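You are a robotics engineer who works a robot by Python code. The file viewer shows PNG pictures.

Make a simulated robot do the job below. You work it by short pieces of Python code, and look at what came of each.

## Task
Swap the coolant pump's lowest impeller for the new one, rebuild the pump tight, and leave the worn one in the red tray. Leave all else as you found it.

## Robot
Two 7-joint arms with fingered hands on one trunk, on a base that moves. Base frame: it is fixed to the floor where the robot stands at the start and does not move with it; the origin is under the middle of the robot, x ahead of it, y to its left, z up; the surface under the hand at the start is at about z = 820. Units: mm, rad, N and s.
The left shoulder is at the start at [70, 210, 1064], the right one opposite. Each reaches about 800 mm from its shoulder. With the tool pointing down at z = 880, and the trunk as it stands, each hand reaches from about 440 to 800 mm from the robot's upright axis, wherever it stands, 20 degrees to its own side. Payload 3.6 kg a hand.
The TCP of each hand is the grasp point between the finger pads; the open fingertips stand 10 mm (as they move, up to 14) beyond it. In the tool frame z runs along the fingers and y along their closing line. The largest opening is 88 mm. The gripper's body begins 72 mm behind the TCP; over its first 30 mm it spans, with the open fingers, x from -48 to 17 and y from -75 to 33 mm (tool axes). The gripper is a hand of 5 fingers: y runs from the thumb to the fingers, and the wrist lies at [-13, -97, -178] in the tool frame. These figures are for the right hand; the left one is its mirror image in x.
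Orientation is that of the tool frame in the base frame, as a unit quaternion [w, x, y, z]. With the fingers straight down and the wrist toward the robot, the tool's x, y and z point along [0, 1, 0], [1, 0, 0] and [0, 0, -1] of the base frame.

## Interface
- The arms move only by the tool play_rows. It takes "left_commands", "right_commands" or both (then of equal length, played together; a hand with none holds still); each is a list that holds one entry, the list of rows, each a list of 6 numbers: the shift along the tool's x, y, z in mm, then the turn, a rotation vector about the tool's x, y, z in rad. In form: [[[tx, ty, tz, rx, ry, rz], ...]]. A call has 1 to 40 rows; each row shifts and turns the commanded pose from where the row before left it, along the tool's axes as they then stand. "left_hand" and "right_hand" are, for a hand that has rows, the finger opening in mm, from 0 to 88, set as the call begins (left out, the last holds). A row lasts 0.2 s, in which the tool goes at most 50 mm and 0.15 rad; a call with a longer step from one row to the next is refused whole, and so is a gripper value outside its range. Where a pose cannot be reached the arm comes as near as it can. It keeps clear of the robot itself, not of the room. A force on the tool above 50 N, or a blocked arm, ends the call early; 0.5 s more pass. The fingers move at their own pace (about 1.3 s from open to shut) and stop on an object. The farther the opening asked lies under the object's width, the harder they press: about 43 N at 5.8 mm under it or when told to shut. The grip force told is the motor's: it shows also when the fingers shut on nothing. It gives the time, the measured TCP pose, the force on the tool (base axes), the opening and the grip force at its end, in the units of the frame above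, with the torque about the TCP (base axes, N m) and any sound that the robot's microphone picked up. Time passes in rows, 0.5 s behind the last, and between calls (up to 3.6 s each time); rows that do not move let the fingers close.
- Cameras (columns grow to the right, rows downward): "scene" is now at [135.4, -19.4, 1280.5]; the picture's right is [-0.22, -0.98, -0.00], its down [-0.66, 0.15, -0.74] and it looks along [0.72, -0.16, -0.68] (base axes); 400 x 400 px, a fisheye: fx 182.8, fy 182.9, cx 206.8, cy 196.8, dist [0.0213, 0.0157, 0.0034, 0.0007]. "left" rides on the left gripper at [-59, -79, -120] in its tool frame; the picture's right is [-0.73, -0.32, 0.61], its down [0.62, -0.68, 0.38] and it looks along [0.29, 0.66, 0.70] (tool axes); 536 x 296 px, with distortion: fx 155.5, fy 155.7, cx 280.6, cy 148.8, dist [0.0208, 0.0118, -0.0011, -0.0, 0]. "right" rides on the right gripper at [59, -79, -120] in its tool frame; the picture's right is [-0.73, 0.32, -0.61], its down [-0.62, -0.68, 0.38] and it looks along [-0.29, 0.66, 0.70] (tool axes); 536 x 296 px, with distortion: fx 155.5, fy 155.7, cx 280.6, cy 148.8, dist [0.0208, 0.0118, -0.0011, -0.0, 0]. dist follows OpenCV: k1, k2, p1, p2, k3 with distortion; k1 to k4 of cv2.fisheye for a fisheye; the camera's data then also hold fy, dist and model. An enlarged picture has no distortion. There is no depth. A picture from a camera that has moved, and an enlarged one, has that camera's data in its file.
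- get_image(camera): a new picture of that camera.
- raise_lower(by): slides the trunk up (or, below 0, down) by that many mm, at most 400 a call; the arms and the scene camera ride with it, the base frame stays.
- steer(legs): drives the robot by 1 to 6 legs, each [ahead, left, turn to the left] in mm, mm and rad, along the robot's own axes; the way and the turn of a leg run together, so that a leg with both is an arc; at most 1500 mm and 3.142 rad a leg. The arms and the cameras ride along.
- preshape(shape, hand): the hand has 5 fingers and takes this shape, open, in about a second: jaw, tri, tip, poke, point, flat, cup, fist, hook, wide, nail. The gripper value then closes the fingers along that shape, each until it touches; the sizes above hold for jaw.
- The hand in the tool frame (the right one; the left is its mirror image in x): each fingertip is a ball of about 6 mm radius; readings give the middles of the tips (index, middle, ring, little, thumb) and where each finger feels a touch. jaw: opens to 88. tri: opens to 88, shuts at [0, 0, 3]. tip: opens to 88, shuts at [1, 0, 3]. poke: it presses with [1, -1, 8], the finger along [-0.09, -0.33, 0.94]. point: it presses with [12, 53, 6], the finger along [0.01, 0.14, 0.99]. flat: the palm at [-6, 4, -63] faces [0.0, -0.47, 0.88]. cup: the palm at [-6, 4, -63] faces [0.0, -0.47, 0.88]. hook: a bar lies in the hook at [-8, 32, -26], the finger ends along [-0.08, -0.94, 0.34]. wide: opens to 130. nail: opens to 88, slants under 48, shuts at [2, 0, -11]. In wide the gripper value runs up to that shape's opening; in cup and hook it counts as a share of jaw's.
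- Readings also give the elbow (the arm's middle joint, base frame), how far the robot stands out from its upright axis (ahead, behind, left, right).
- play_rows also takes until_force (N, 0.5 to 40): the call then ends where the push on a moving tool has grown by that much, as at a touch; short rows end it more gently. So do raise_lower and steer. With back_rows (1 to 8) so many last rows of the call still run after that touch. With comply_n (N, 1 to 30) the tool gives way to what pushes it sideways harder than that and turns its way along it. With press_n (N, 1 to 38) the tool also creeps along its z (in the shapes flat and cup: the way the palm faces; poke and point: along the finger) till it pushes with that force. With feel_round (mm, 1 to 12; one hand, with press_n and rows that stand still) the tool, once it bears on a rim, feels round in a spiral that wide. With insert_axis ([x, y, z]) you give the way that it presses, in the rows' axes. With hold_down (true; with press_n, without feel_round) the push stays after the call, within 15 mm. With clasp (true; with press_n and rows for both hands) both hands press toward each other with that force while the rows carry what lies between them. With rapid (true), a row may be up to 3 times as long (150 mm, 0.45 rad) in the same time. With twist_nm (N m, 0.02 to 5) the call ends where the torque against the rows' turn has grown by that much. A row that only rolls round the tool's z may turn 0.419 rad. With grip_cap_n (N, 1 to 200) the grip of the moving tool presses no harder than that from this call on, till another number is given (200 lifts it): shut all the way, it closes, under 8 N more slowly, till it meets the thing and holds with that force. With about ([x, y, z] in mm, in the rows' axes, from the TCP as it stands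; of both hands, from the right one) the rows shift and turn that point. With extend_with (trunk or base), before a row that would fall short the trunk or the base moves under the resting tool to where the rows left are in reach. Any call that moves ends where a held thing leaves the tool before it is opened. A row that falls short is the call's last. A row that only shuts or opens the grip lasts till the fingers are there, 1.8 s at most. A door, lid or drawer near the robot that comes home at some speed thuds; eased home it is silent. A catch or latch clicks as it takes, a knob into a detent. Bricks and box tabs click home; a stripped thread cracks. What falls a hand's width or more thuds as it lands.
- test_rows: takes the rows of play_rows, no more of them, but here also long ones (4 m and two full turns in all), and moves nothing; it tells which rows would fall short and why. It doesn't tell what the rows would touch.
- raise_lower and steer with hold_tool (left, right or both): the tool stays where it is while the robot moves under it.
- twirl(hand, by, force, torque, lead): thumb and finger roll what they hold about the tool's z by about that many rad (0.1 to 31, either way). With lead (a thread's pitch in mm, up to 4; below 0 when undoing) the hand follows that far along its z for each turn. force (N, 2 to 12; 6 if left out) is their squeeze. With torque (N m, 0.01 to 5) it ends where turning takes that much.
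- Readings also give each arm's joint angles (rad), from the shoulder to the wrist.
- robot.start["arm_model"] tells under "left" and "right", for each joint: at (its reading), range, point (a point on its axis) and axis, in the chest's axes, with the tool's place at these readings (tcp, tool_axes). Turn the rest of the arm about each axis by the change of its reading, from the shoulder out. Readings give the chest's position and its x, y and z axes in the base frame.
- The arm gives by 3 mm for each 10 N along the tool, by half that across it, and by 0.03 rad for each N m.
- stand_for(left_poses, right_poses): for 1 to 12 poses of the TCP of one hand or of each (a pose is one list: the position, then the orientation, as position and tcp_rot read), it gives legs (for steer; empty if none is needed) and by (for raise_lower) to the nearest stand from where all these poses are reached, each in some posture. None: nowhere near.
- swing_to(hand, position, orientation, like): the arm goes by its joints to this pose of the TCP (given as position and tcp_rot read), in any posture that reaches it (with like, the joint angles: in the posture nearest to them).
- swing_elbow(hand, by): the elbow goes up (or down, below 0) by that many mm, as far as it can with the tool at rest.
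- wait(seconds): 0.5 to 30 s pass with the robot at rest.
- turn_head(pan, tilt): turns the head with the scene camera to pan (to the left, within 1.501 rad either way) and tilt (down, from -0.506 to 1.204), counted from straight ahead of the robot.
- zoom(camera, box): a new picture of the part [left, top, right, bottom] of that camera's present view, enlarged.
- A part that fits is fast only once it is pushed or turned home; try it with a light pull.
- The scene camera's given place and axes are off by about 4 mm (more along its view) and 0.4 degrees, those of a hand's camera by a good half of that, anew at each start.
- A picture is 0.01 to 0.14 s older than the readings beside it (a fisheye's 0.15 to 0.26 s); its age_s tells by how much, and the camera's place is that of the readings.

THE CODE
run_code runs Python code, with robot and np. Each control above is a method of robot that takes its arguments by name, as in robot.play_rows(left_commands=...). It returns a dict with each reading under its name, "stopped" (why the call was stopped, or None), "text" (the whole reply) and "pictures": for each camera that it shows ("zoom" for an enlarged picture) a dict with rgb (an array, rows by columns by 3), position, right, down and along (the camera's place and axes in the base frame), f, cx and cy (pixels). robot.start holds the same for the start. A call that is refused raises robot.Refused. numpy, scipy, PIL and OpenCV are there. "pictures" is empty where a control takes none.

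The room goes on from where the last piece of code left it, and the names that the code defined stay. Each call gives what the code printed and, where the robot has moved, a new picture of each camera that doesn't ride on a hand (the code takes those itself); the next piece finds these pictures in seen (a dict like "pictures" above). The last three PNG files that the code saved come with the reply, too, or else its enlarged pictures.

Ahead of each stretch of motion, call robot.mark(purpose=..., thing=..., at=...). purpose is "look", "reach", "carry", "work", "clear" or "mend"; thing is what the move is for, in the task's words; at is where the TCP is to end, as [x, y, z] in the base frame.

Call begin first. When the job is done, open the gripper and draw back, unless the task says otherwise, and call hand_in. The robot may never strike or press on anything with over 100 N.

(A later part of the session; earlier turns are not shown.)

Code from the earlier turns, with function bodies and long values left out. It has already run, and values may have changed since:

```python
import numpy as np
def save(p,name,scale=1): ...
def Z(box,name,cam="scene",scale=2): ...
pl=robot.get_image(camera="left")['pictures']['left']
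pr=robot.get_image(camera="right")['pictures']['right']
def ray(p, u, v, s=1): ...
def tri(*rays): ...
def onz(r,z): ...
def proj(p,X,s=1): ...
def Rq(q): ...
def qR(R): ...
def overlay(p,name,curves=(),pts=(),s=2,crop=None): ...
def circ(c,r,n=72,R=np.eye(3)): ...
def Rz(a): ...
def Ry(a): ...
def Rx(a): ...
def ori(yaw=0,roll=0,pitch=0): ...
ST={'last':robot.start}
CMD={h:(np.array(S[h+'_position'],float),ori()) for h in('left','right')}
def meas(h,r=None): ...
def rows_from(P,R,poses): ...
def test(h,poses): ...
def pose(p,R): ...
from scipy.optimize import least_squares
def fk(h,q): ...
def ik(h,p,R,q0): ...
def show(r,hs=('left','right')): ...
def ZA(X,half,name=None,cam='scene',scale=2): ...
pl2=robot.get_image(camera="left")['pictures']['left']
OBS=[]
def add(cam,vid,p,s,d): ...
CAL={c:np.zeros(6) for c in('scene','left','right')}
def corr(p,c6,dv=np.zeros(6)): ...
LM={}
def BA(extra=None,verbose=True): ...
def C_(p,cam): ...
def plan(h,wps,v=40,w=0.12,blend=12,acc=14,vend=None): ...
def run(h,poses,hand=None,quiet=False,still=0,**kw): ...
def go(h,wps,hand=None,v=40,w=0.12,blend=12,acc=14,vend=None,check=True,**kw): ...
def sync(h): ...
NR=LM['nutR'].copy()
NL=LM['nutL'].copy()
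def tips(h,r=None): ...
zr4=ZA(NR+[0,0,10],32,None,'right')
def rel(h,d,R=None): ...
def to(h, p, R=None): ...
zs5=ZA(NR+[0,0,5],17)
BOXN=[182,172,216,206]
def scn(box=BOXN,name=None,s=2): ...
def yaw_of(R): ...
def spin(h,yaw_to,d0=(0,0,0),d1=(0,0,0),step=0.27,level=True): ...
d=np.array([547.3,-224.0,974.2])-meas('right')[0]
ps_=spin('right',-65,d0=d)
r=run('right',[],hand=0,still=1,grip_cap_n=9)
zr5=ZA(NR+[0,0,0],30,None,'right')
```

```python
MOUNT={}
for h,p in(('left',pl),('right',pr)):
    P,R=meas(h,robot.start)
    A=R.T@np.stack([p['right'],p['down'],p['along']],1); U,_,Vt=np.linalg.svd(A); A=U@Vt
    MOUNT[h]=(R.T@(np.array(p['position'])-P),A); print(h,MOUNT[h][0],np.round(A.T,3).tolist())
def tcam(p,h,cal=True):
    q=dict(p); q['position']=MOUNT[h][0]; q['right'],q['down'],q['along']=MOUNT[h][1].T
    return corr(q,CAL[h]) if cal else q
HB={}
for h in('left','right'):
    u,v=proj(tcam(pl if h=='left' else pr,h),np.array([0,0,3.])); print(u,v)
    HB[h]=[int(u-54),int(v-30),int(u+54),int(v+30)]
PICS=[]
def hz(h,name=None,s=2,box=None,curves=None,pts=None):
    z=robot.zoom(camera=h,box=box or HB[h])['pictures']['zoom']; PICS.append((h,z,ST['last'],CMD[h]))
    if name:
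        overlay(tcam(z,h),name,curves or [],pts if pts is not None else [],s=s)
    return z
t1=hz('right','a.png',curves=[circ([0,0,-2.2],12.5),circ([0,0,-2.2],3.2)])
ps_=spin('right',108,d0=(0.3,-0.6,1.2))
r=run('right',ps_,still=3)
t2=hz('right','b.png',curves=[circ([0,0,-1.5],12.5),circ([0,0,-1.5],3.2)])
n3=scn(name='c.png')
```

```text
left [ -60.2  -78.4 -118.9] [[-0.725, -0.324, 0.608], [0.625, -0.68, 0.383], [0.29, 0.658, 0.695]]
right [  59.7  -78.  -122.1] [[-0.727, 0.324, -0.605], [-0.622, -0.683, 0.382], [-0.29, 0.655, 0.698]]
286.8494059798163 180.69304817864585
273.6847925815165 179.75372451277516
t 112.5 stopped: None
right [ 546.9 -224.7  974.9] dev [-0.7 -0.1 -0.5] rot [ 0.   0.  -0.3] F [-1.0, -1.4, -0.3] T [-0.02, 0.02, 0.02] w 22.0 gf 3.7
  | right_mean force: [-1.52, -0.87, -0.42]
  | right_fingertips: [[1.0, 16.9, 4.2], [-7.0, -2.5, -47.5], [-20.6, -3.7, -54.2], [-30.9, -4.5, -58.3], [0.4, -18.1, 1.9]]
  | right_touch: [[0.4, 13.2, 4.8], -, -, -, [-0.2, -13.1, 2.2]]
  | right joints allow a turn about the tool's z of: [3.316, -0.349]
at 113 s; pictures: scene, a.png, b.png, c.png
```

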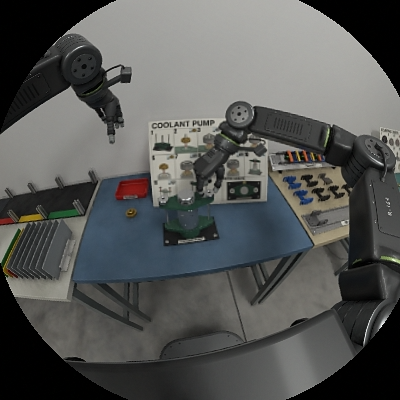

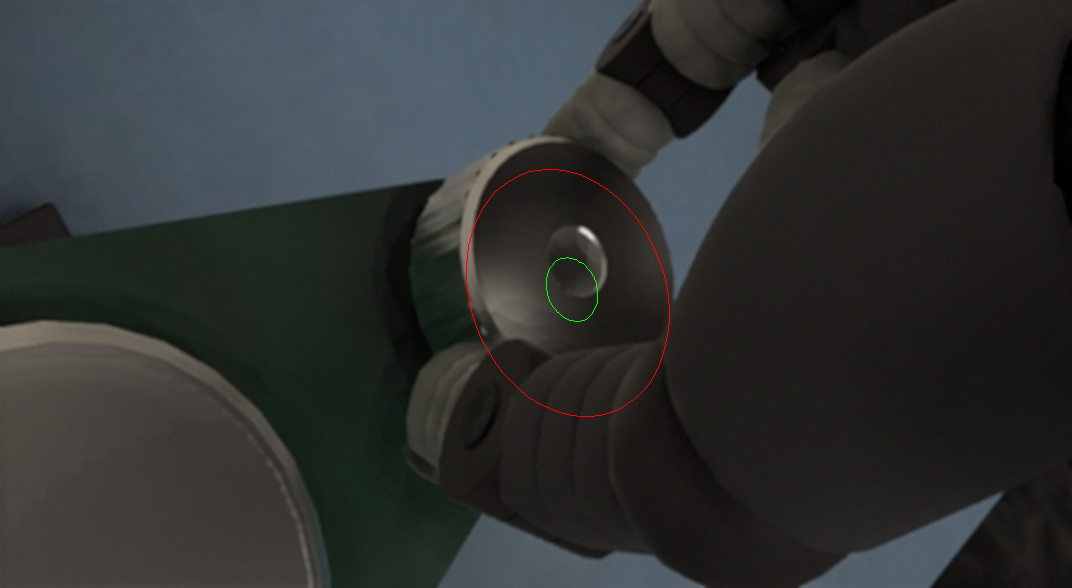

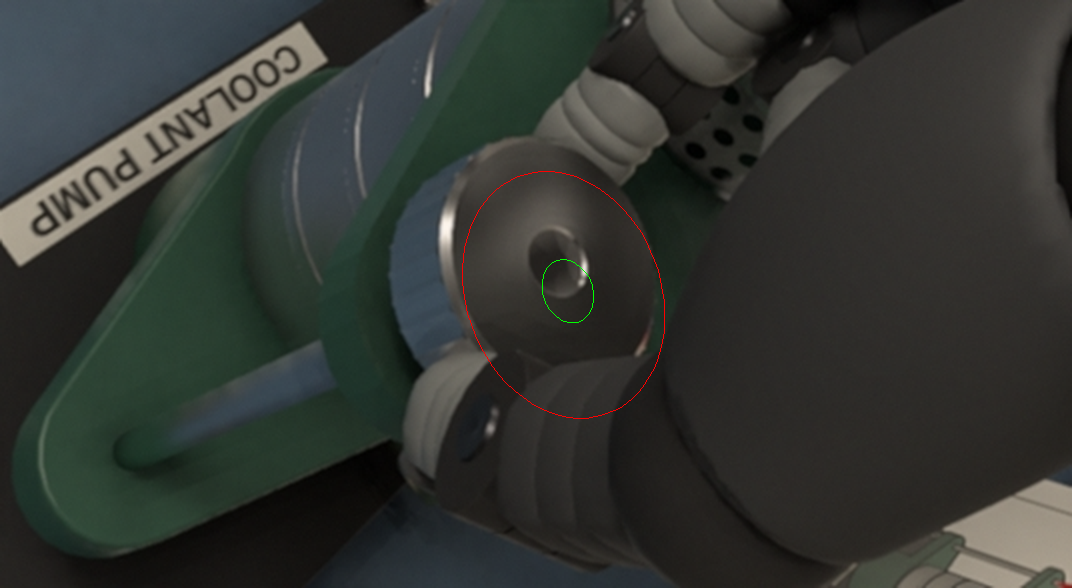

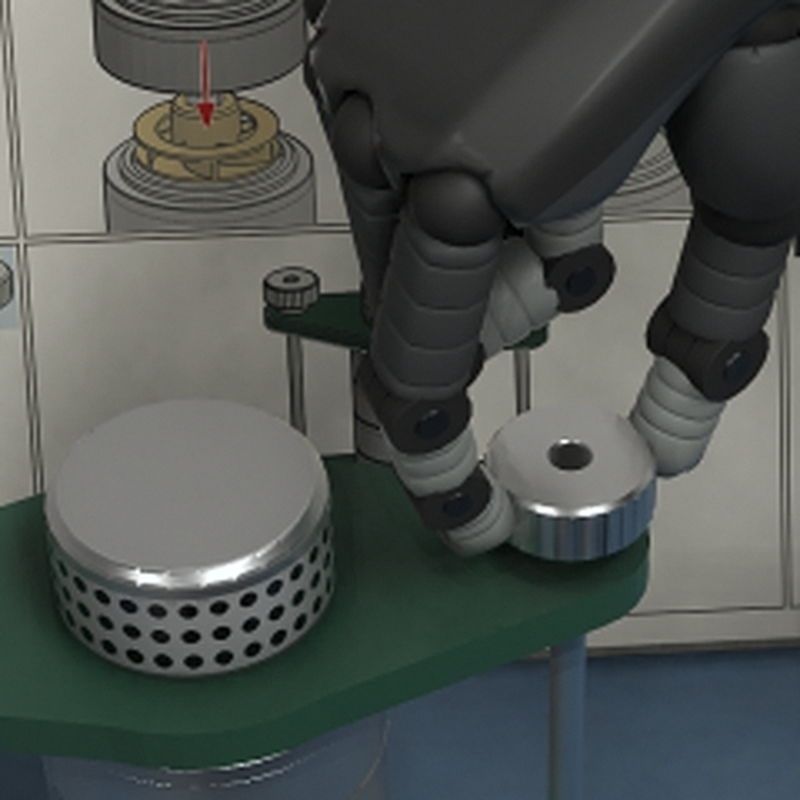

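```python
MOUNT['left']=(np.array([-59,-79,-120.]),MOUNT['left'][1]); MOUNT['right']=(np.array([59,-79,-120.]),MOUNT['right'][1])
def campose(h,p=None):
    p=p or robot.get_image(camera=h)['pictures'][h]
    A=np.stack([p['right'],p['down'],p['along']],1); R=A@MOUNT[h][1].T
    return np.array(p['position'])-R@MOUNT[h][0],R
print('left',campose('left',pl2)[0],campose('left')[0],meas('left')[0])
for h,z,rr,c in PICS: print(campose(h,z)[0],meas(h,rr)[0],c[0])
def nut_h(z,ref=None):
    pass
def unstroke(h,ya,yb,pull=2.5,back=(0,0,-2.0),cap=12):
    r=run(h,spin(h,ya,d0=back),hand=36,quiet=True)
    if r['stopped']: return r
    r=run(h,[],hand=0,still=1,grip_cap_n=cap,quiet=True); t0=np.array(r[h+'_fingertips'])[[0,4]]
    if r['stopped']: return r
    c0=campose(h)[0]
    r=run(h,spin(h,yb,d0=(0,0,pull)),still=3,quiet=True); t1=np.array(r[h+'_fingertips'])[[0,4]]
    print('t',r['time'],'meanF',r[h+'_mean force'],'gf',r[h+'_finger_force'],'tips0',t0.mean(0),'tips1',t1.mean(0),'cam',c0,campose(h)[0],'cmd',CMD[h][0],r['stopped'])
    return r
r=unstroke('right',-65,108,back=(0,0,-0.7))
t3=hz('right','b.png',curves=[circ([0,0,-0.2],12.5),circ([0,0,-0.2],3.2)])
n3=scn(name='c.png')
```

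```text
left [ 628.1  -14.9 1138.5] [ 628.   -14.5 1138.6] [ 628.9  -15.5 1139.8]
[ 548.4 -225.1  975.4] [ 548.2 -224.   974. ] [ 547.3 -224.   974.2]
[ 547.7 -225.1  976. ] [ 546.9 -224.7  974.9] [ 547.6 -224.6  975.4]
t 120.7 meanF [0.12, -0.98, -1.73] gf 12.1 tips0 [ 0.6 -0.3  3.4] tips1 [ 0.4 -0.8  3.1] cam [ 550.  -224.8  976.6] [ 547.1 -223.1  977.2] cmd [ 547.6 -224.6  977.2] None
at 121 s; pictures: scene, b.png, c.png
```

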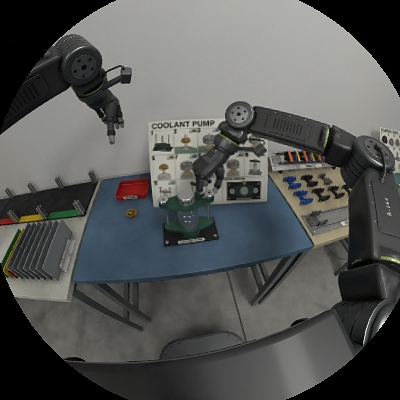

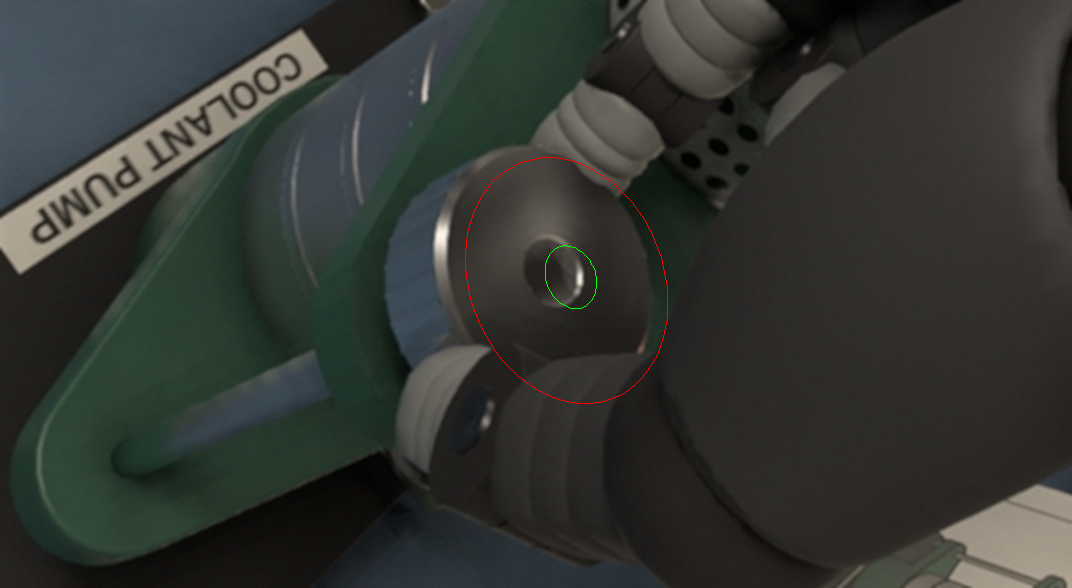

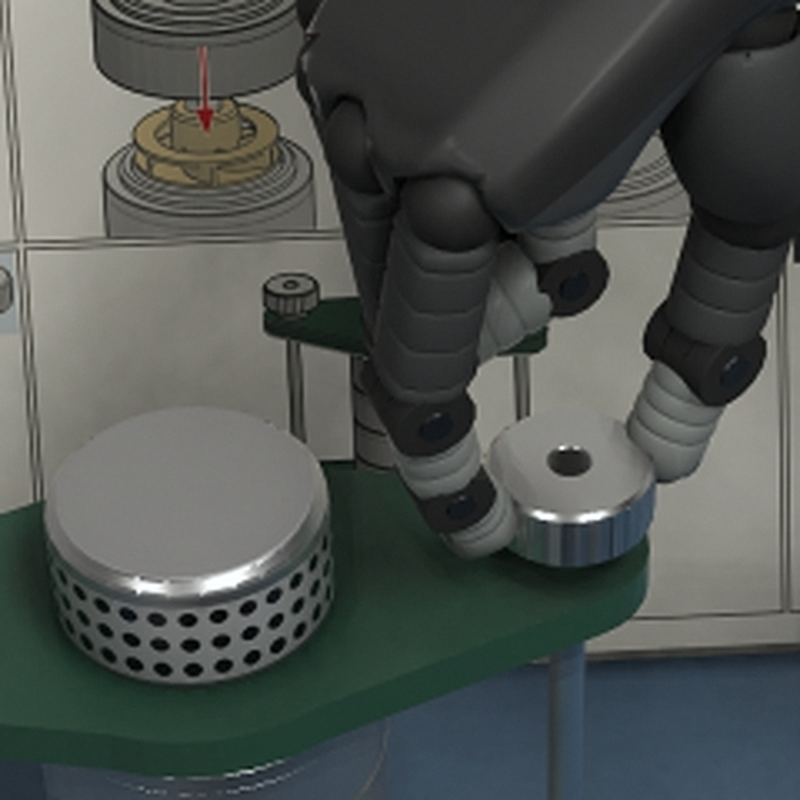

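```python
NS=2
for i in range(8):
    r=unstroke('right',-65,108); NS+=1
    if r['stopped'] or r['right_mean force'][2]>-0.8: break
print(NS)
t3=hz('right','b.png',curves=[circ([0,0,-0.2],12.5),circ([0,0,-0.2],3.2)])
n3=scn(name='c.png')
```

```text
t 129.1 meanF [-4.98, -1.56, -1.21] gf 11.9 tips0 [0.2 0.6 2.2] tips1 [0.7 0.8 2.1] cam [ 547.5 -223.7  975.6] [ 546.9 -225.6  979.3] cmd [ 547.6 -224.6  977.7] None
t 137.5 meanF [-2.32, -0.4, -3.66] gf 12.0 tips0 [ 0.6 -0.4  2.6] tips1 [ 0.3 -0.9  3.5] cam [ 548.3 -223.8  976.6] [ 548.  -224.3  979.4] cmd [ 547.6 -224.6  978.2] None
t 145.7 meanF [-0.32, -0.43, -0.43] gf 12.5 tips0 [0.3 0.4 2. ] tips1 [-0.1  0.4  2.4] cam [ 547.8 -224.4  977.9] [ 547.7 -224.8  980.2] cmd [ 547.6 -224.6  978.7] None
5
at 146 s; pictures: scene, b.png, c.png
```

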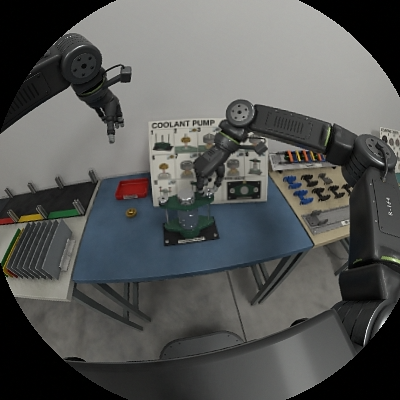

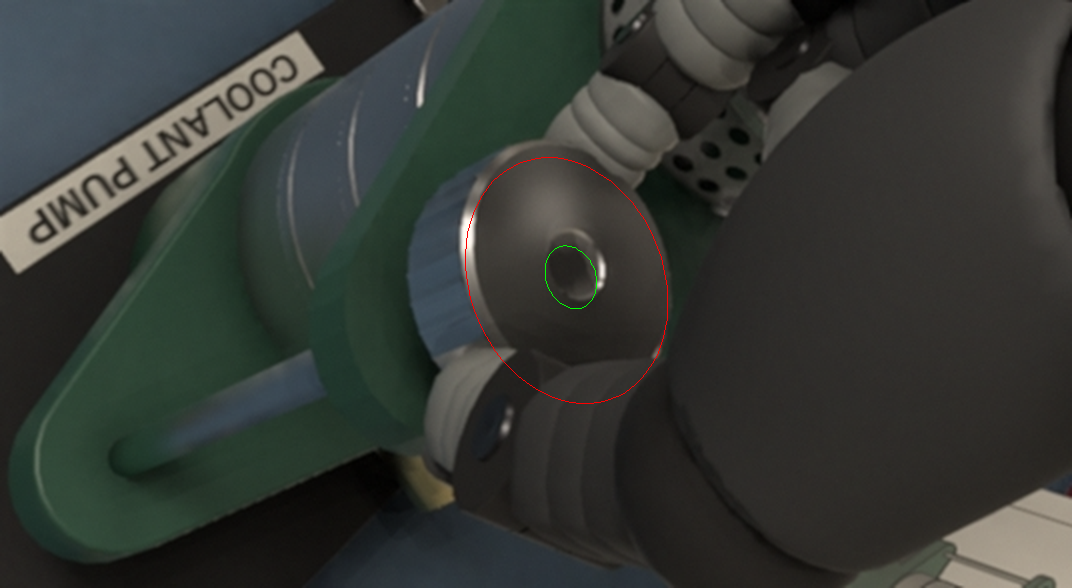

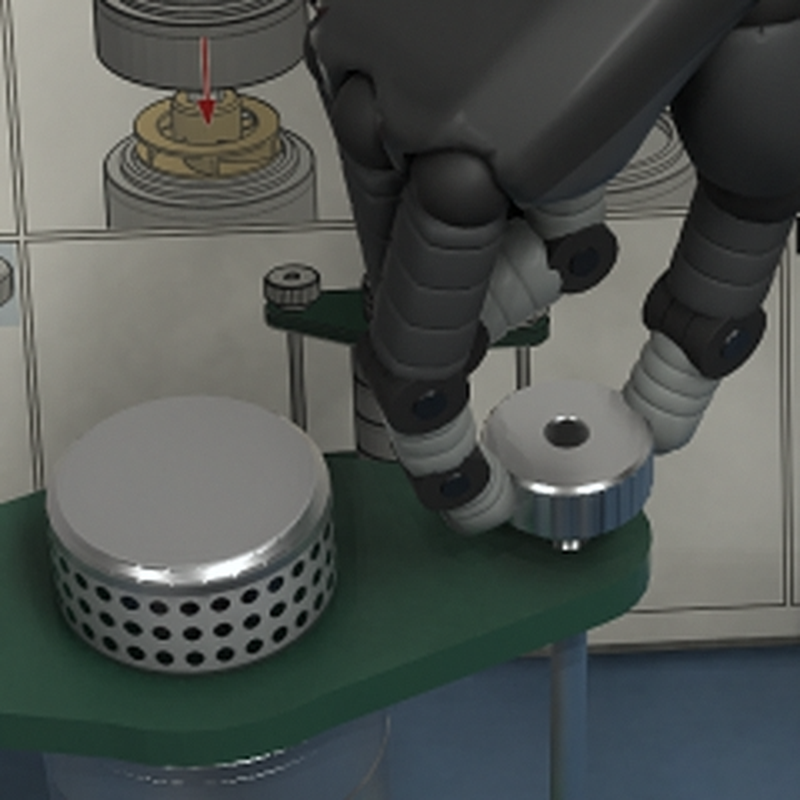

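```python
ROD={'right':np.array([547.6,-224.6])}
SP_NR=np.array([478,-355.])
robot.mark(purpose="carry",thing="right thumb nut",at=[478,-355,836])
P=CMD['right'][0]
r=go('right',[(P+[0,0,28],ori(106)),((520,-300,1000),ori(70)),((SP_NR[0],SP_NR[1],900),ori(22)),((SP_NR[0],SP_NR[1],850),ori(20))],w=0.14,blend=20)
t4=hz('right','a.png',curves=[circ([0,0,-1.5],12.5),circ([0,0,-1.5],3.2)])
ZA((478,-355,845),17,'b.png')
n4=scn(name='c.png')
```

```text
t 149.5 stopped: None
right [ 477.6 -354.1  851.1] dev [-0.4  0.9  1.1] rot [-0.   0.2 -0. ] F [0.5, 0.2, -0.4] T [0.0, 0.0, 0.0] w 22.4 gf 12.0
  | right_fingertips: [[0.2, 16.9, 2.2], [-6.9, -1.6, -49.4], [-20.0, -4.2, -54.9], [-31.8, -5.3, -59.2], [0.4, -16.6, 2.2]]
  | right_touch: [[-0.1, 14.2, 3.4], -, -, -, [-0.7, -12.6, 2.3]]
  | right joints allow a turn about the tool's z of: [2.094, -2.443]
at 150 s; pictures: scene, a.png, b.png, c.png
```

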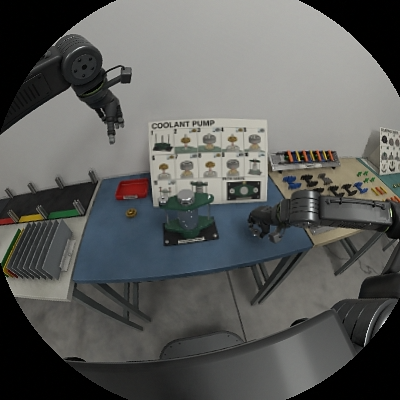

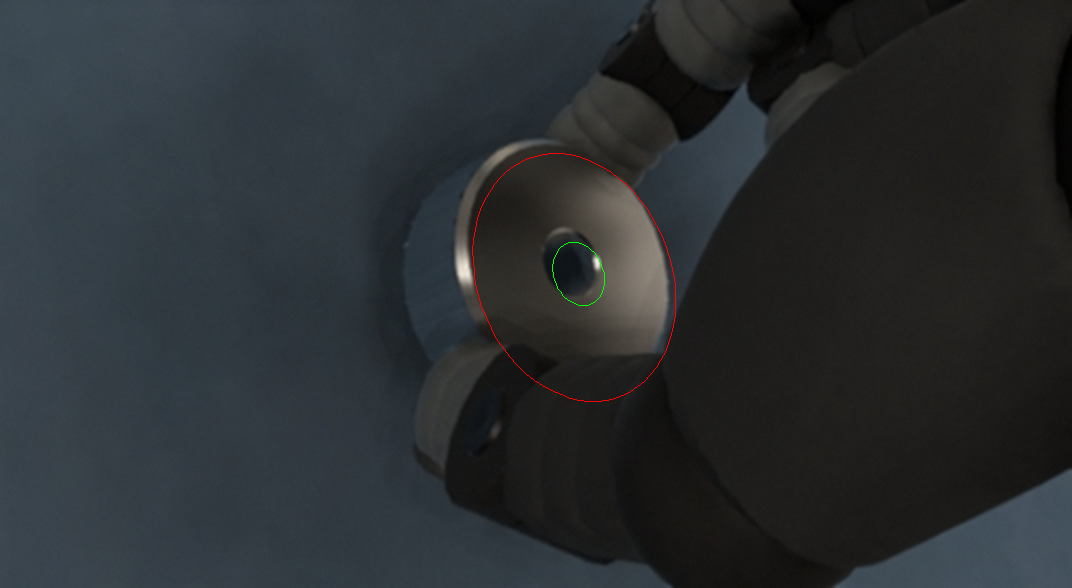

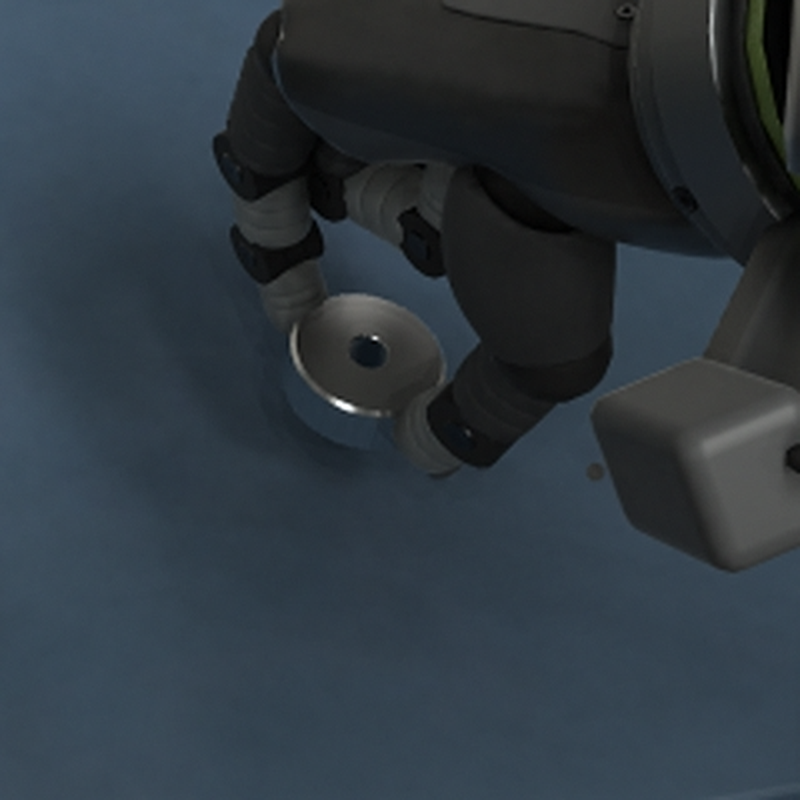

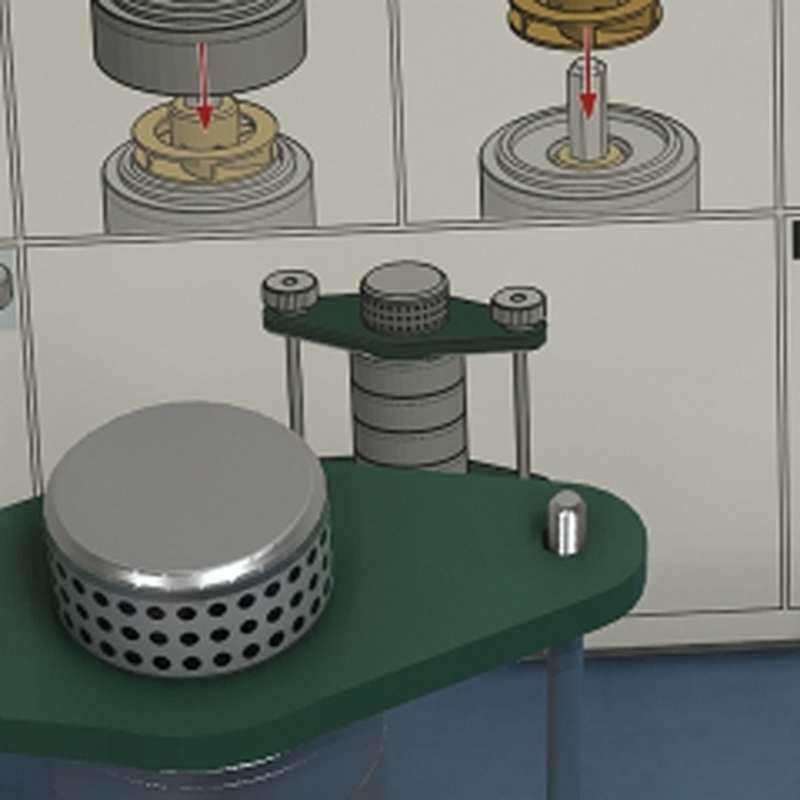

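```python
def down(h,dz,step=3,f=2.0,**kw):
    P,R=CMD[h]; n=int(np.ceil(dz/step))
    poses=[(P-[0,0,dz*(i+1)/n],R) for i in range(n)]
    r=run(h,poses,until_force=f,**kw)
    if r['stopped']:
        Pm=(meas(h)[0]+campose(h)[0]-CPO[h])/2
        CMD[h]=(np.array([P[0],P[1],Pm[2]]),R)
    return r
CPO={'right':np.array([0.4,0,1.0]),'left':np.array([-0.4,0.3,-1.5])}
r=down('right',18,step=2.5)
t4=hz('right','a.png',curves=[circ([0,0,-1.5],12.5),circ([0,0,-1.5],3.2)])
print(CMD['right'][0])
```

```text
t 151.9 stopped: stopped in row 8 (right hand): the force on the tool changed by as much as was asked; the commanded pose now lies on the row's line, as far along as the tool got
right [ 477.9 -354.9  834.1] dev [0. 0. 0.] rot [0. 0. 0.] F [0.4, -0.7, 0.4] T [0.01, -0.02, -0.04] w 22.3 gf 12.2
  | right_fingertips: [[0.2, 16.9, 2.2], [-6.9, -1.6, -49.4], [-20.0, -4.2, -54.9], [-31.8, -5.3, -59.2], [0.6, -16.1, 2.8]]
  | right_touch: [[0.6, 14.2, 2.7], -, -, -, [-0.1, -12.6, 2.6]]
  | right joints allow a turn about the tool's z of: [2.094, -2.618]
  | stopped in row 8 (right hand): the force on the tool changed by as much as was asked; the commanded pose now lies on the row's line, as far along as the tool got
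[ 478.  -355.   834.4]
at 152 s; pictures: scene, a.png
```

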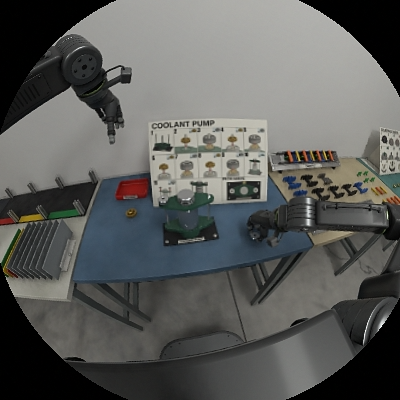

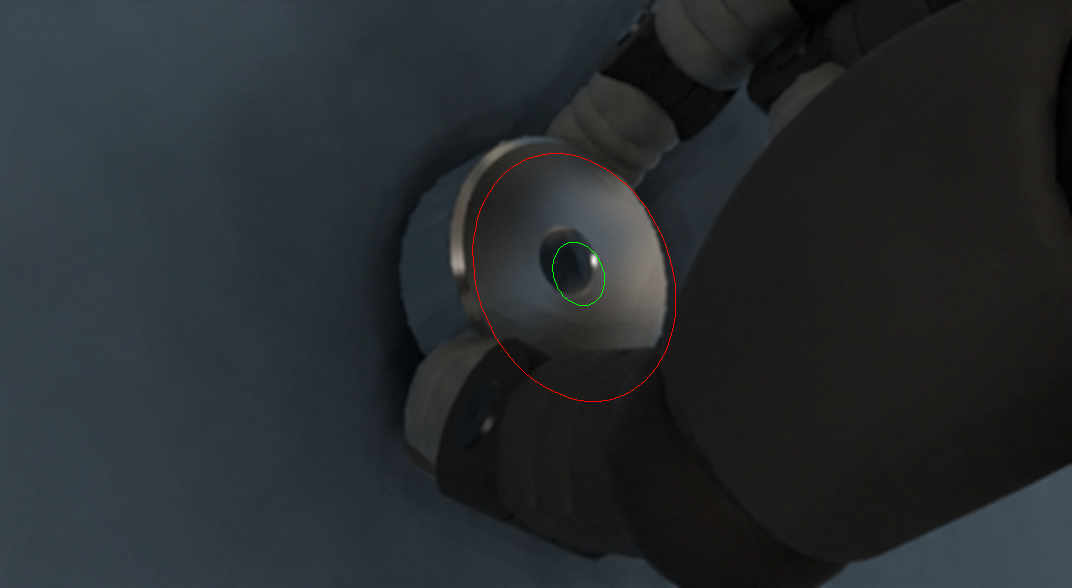

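```python
STORE={'nutR':(CMD['right'][0].copy(),20)}
robot.mark(purpose="clear",thing="right thumb nut",at=[478,-355,900])
r=run('right',[],hand=44,still=1,quiet=True)
t5=hz('right','a.png',curves=[circ([0,0,-1.5],12.5),circ([0,0,-1.5],3.2)])
r=go('right',[((478,-355,880),None),((490,-355,920),ori(10))],quiet=True)
CMD['left']=(np.array([628.4,-15.0,1140.4]),ori())
for ya in(-108,-90):
    pp=plan('left',[((560,-90,1040),ori(ya+20)),((NL[0],NL[1],1000),ori(ya))])+[(np.array([NL[0],NL[1],972]),ori(ya))]
    print(ya,test('left',pp+[(np.array([NL[0],NL[1],972]),ori(y)) for y in(-60,-30,0,30,50,65,75)]))
```

```text
-108 every row is in reach
left fingertips at the last pose, as now bent (base frame): [[569.0, -57.0, 971.0], [556.0, -52.0, 970.0], [542.0, -49.0, 973.0], [529.0, -47.0, 989.0], [538.0, -151.0, 972.0]]
-90 every row is in reach
left fingertips at the last pose, as now bent (base frame): [[569.0, -57.0, 970.0], [556.0, -52.0, 969.0], [542.0, -48.0, 972.0], [529.0, -47.0, 988.0], [538.0, -151.0, 971.0]]
at 155 s; pictures: scene, a.png
```

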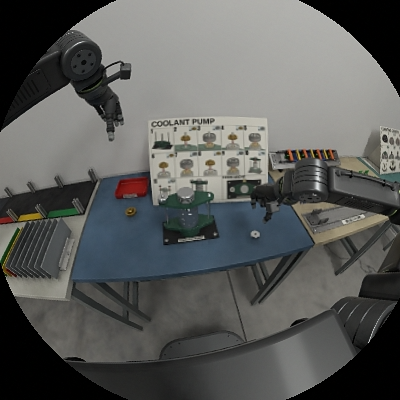

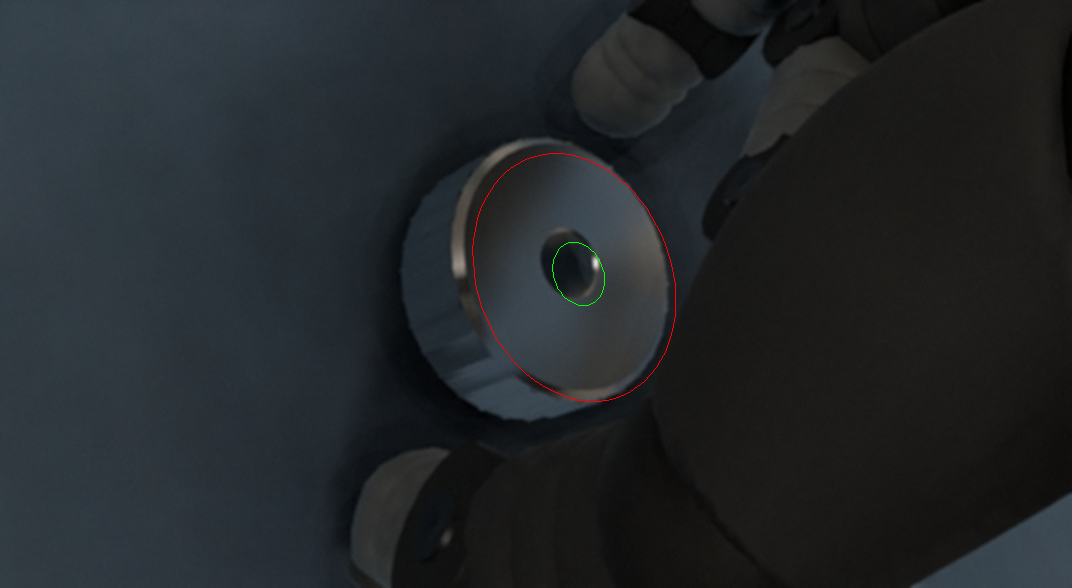

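```python
robot.mark(purpose="reach",thing="left thumb nut",at=[552.6,-104,972])
r=robot.preshape(shape="tip",hand="left"); ST['last']=r
r=go('left',[((562,-92,1045),ori(-88)),((552.6,-104,997),ori(-108))],hand=36,w=0.14,blend=25)
print(campose('left')[0])
zl5=ZA(NL+[0,0,0],45,None,'left')
overlay(C_(zl5,'left'),'a.png',[circ(NL,12.7),circ(NL,3.3),circ([NR[0],NR[1],968.5],2)],tips('left'),s=3)
zs6=ZA(NL+[0,0,10],17)
overlay(C_(zs6,'scene'),'b.png',[circ(NL,12.7)],tips('left'),s=2)
```

```text
t 160.8 stopped: None
left [ 551.1 -102.4  996.5] dev [-1.5  1.6 -0.5] rot [ 0.1 -0.  -0.2] F [-0.1, -0.2, 0.0] T [-0.03, -0.02, -0.02] w 34.3 gf 0.0
  | left_fingertips: [[0.6, 24.0, 3.4], [6.8, -3.0, -39.6], [21.3, -6.4, -46.2], [30.6, -6.7, -51.8], [-0.1, -24.7, 3.0]]
  | left joints allow a turn about the tool's z of: [0.349, -3.142]
[ 552.1 -102.2  996. ]
at 161 s; pictures: scene, a.png, b.png
```

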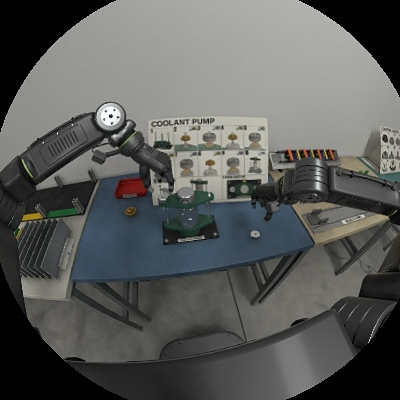

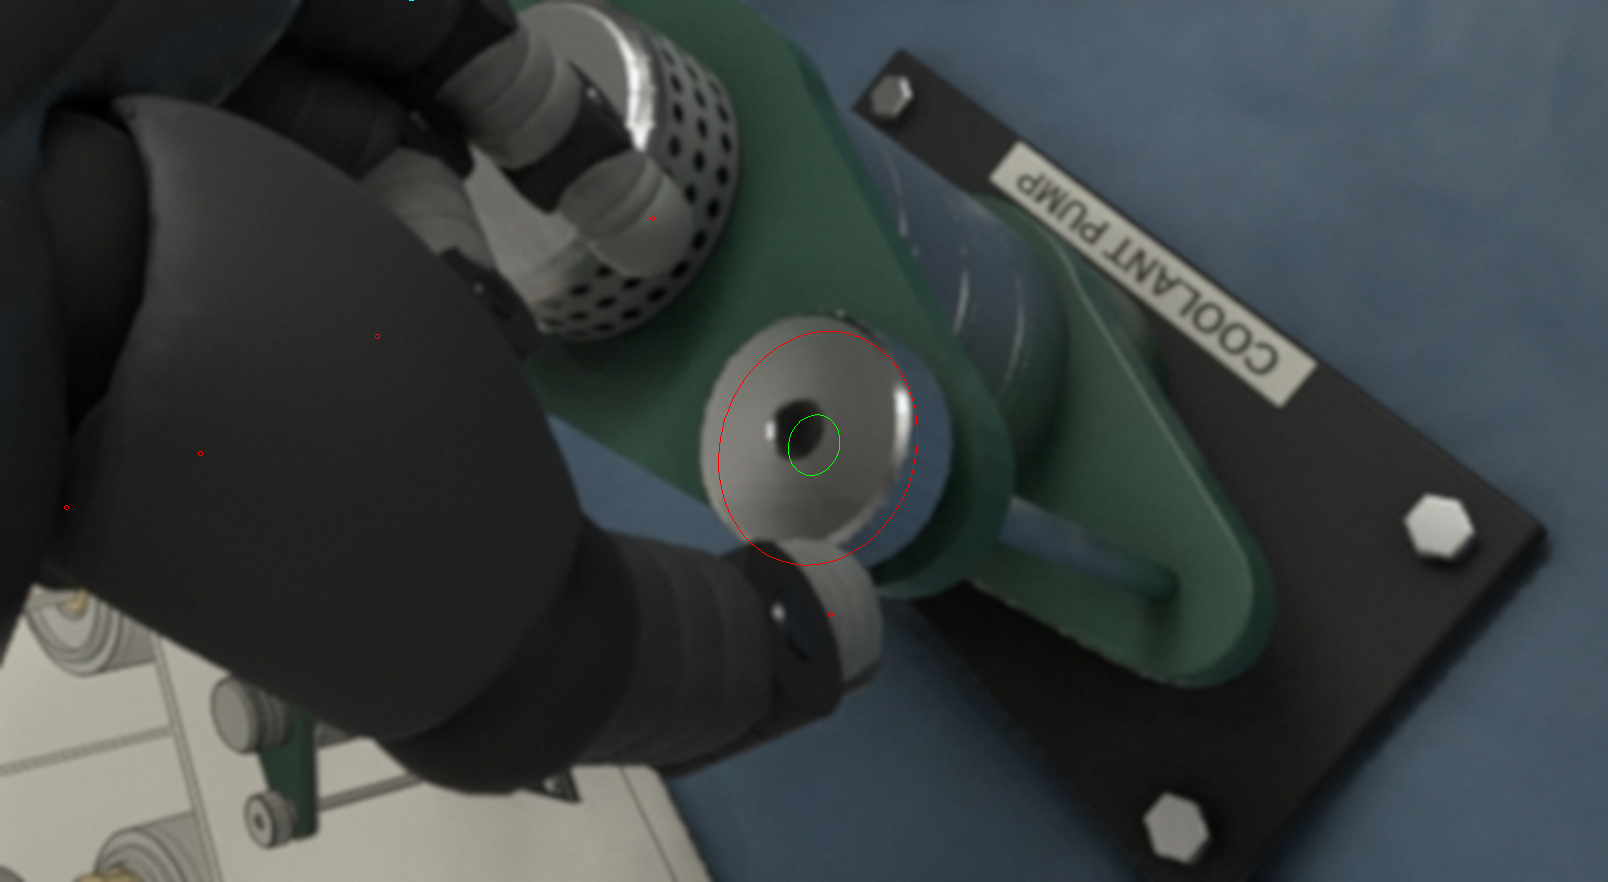

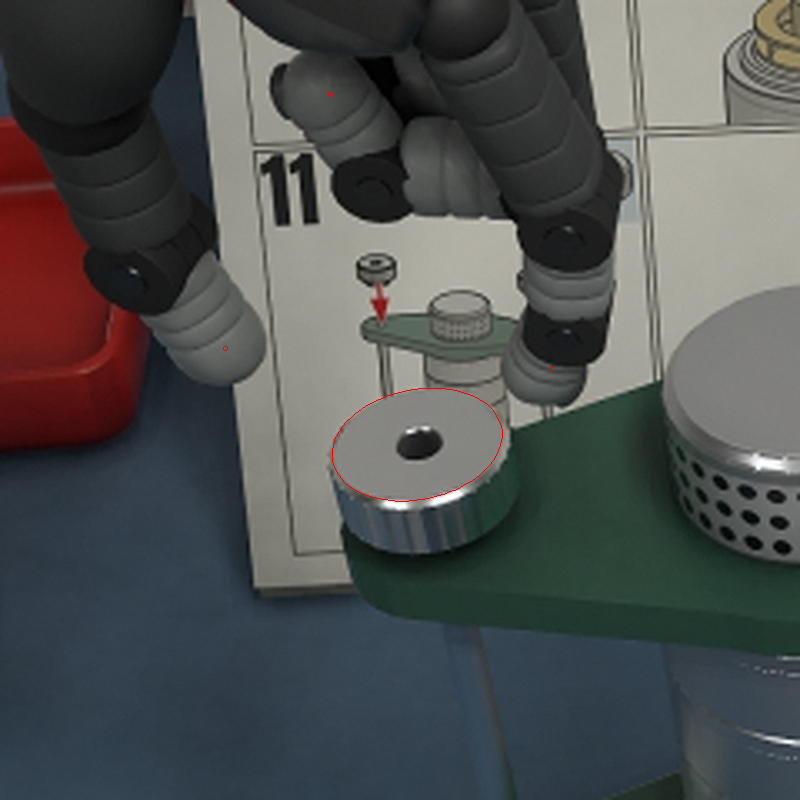

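```python
add('left','l3',zl5,3,{'nutL':(798,429),'boltFL':(1439,526),'boltBL':(1176,828),'boltFR':(892,97),'labBR':(1019,141),'labTR':(990,179),'labBL':(1317,365),'labTL':(1281,407)})
add('scene','s3',zs6,2,{'nutL':(419,442),'board':(254,588)})
add('right','r3',zr4,3,{'nutR':(734,479)})
add('right','r4',t2,2,{'labBL':(304,22),'labTL':(328,59),'labTR':(20,266)})
add('right','r5',t3,2,{'labBL':(301,31),'labTL':(324,68),'labTR':(17,272)})
import inspect
TOBS=[('right',zr4,3,(990,104),(0.0,28.1,3.2)),('right',t5,2,(619,90),(0,27.6,3.2)),('left',zl5,3,(641,223),(0.3,24.2,3.3))]
def BA(extra=None,verbose=True):
    names=sorted({o[4] for o in OBS}); vids=sorted({o[1] for o in OBS}); cams=['scene','left','right']
    X0=[]
    for n in names:
        X0.append(LM[n] if n in LM else (tri(*[ray(o[2],o[5],o[6],o[3]) for o in OBS if o[4]==n])[0] if len({o[1] for o in OBS if o[4]==n})>1 else onz([ray(o[2],o[5],o[6],o[3]) for o in OBS if o[4]==n][0],835)))
    x0=np.r_[np.concatenate([CAL[c] for c in cams]),np.zeros(6*len(vids)),np.ravel(X0)]
    def un(x):
        return {c:x[6*i:6*i+6] for i,c in enumerate(cams)},{v:x[18+6*i:24+6*i] for i,v in enumerate(vids)},{n:x[18+6*len(vids)+3*i:][:3] for i,n in enumerate(names)}
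    def res(x,raw=False):
        C,V,Lm=un(x); r=[]; cache={}
        for cam,vid,p,s,k,u,v in OBS:
            if id(p) not in cache: cache[id(p)]=corr(p,C[cam],V[vid])
            e=(proj(cache[id(p)],Lm[k],s)-[u,v])/s
            r+=list(e/0.5)
        if raw: return np.array(r).reshape(-1,2)
        for c in cams:
            f=1 if c=='scene' else 0.55
            r+=list(C[c]/(np.array([2.5,2.5,4,5,5,5])*f))
        for v in vids: r+=list(V[v]/np.array([.8,.8,.8,1.5,1.5,1.5]))
        for h,p,s,uv,X in TOBS:
            q=corr(tcam(p,h,False),C[h]); r+=list((proj(q,np.array(X),s)-uv)/s/(p['f']/170*0.7))
        r+=[(Lm['nutL'][2]-Lm['nutR'][2])/0.2,(np.linalg.norm(Lm['nutL']-Lm['nutR'])-120)/0.2]
        r+=[(Lm[b][2]-Lm['boltFL'][2])/0.2 for b in('boltFR','boltBL','boltBR')]
        r+=[(Lm[b][2]-Lm['labTL'][2])/0.2 for b in('labBL','labTR','labBR')]
        if extra: r+=extra(C,V,Lm)
        return np.array(r)
    s=least_squares(res,x0,loss='soft_l1',f_scale=2)
    C,V,Lm=un(s.x); CAL.update(C); LM.update(Lm); VW.update(V)
    cov=np.linalg.inv(s.jac.T@s.jac); sd=un(np.sqrt(np.diag(cov)))
    if verbose:
        e=res(s.x,True); print('rms',np.sqrt((e**2).mean()),'worst',[(OBS[i][1],OBS[i][4],e[i].round(1)) for i in np.argsort(-np.abs(e).max(1))[:4]])
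        for c in cams: print(c,C[c],sd[0][c])
        for n in names: print(n,Lm[n],sd[2][n])
        for v in vids: print(v,V[v])
VW={}
BA()
q=corr(zl5,CAL['left'],VW['l3']); q0=tcam(zl5,'left')
Aw=np.stack([q['right'],q['down'],q['along']],1); At=np.stack([q0['right'],q0['down'],q0['along']],1)
Rt=Aw@At.T; print('left TCP from fit',q['position']-Rt@q0['position'])
```

```text
rms 0.5630386080761336 worst [('s1', 'board', array([-3.1, -0.7])), ('l3', 'labBR', array([0.4, 1.8])), ('r5', 'labBL', array([-1.7, -0.4])), ('s1', 'imp', array([ 1.6, -0.2]))]
scene [ 2.3 -0.7 -3.1 -2.6  0.3 -2.6] [1.1 1.2 1.1 2.2 2.  1.7]
left [-0.1 -0.4  0.3 -0.6 -0.8  0.3] [0.5 0.5 0.8 1.5 1.3 1.5]
right [ 1.3  0.6 -1.8 -2.   1.7 -1.3] [0.5 0.5 0.9 1.9 1.7 1.6]
board [681.  -51.3 828.4] [0.7 0.6 1.2]
boltBL [586.5 -92.  832.5] [0.5 0.5 1. ]
boltBR [ 580.3 -239.5  832.5] [0.8 0.7 1. ]
boltFL [518.7 -89.4 832.5] [0.5 0.5 1. ]
boltFR [ 512.8 -236.8  832.4] [0.5 0.5 1. ]
imp [661.2  30.8 842.9] [0.7 0.6 1.2]
labBL [ 508.  -122.9  828.4] [0.5 0.4 1. ]
labBR [ 504.9 -203.   828.4] [0.5 0.5 1. ]
labTL [ 517.8 -123.4  828.4] [0.5 0.4 1. ]
labTR [ 514.8 -203.4  828.4] [0.5 0.4 1. ]
nutL [ 552.2 -104.6  975.8] [0.4 0.4 0.8]
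nutR [ 547.4 -224.5  975.8] [0.5 0.4 0.8]
scrBL [743.8  67.6 830.3] [1.  0.8 1.5]
scrTL [744.2  67.4 843.6] [1.  0.8 1.4]
scrTR [738.7  11.9 844.3] [1.1 0.7 1.5]
l1 [-0.1 -0.   0.3  0.   0.3 -0.3]
l2 [-0.3 -0.2 -0.3 -0.3 -0.5  0.7]
l3 [ 0.  -0.3  0.1  0.3 -0.2 -0.2]
r1 [-0.1  0.1 -0.2  0.4  0.4 -0.3]
r2 [-0.5  0.4  0.  -0.9 -0.5  0.4]
r3 [-0.3 -0.2  0.   0.2 -0.2  0.1]
r4 [ 0.4  0.1  0.  -0.3  0.5 -0. ]
r5 [-0.1  0.5 -0.1 -0.3 -0.4 -0.4]
s1 [ 0.2  0.1 -0.2  0.2  0.2 -0.3]
s2 [ 0.1 -0.2  0.1 -0.1 -0.2  0.2]
s3 [-0.1  0.  -0.  -0.3  0.1 -0.1]
left TCP from fit [ 551.9 -102.5  996.1]
at 161 s; pictures: none, as the robot has not moved
```

```python
NL=LM['nutL'].copy(); NR=LM['nutR'].copy(); PC=(NL+NR)/2
CMD['left']=(np.array([551.8,-102.5,996.3]),CMD['left'][1])
r=go('left',[((552.2,-104.6,985),None),((552.2,-104.6,973.4),None)],v=15,acc=8,blend=4,quiet=True)
robot.mark(purpose="work",thing="left thumb nut",at=[552.2,-104.6,978])
r=run('left',[],hand=0,still=1,grip_cap_n=20)
u1=hz('left','a.png',curves=[circ([0,0,-2.4],12.7),circ([0,0,-2.4],3.3)])
r=run('left',spin('left',62,d0=(0,0,0.5)),still=3)
u2=hz('left','b.png',curves=[circ([0,0,-2.4],12.7),circ([0,0,-2.4],3.3)])
BOXL=[150,172,184,206]
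n5=scn(BOXL,'c.png')
```

```text
t 163.3 stopped: None
left [ 550.1 -106.3  974.3] dev [-2.1 -1.7  0.9] rot [ 0.1 -0.  -0.2] F [-0.3, 0.0, -0.1] T [-0.05, 0.01, -0.01] w 20.0 gf 20.1
  | left_mean force: [0.08, -0.01, -0.03]
  | left_fingertips: [[0.0, 15.4, 3.1], [7.3, -3.7, -42.6], [21.1, -5.6, -48.2], [30.1, -6.8, -54.0], [-1.0, -17.1, 2.1]]
  | left_touch: [[-0.5, 12.2, 3.2], -, -, -, [-0.3, -13.8, 1.7]]
  | left joints allow a turn about the tool's z of: [0.349, -3.142]
t 166.6 stopped: None
left [ 552.  -106.   976.4] dev [-0.2 -1.4  2.5] rot [ 0.2 -0.1  0.1] F [2.9, 0.7, -0.3] T [0.02, -0.03, 0.0] w 19.1 gf 19.8
  | left_mean force: [2.57, 0.79, 0.76]
  | left_fingertips: [[0.0, 16.0, 2.6], [7.2, -1.1, -48.5], [21.2, -4.1, -55.4], [31.6, -5.7, -59.4], [-1.0, -17.1, 2.1]]
  | left_touch: [[-0.6, 13.8, 3.8], -, -, -, [0.2, -12.8, 2.1]]
  | left joints allow a turn about the tool's z of: [3.316, -0.175]
at 167 s; pictures: scene, a.png, b.png, c.png
```

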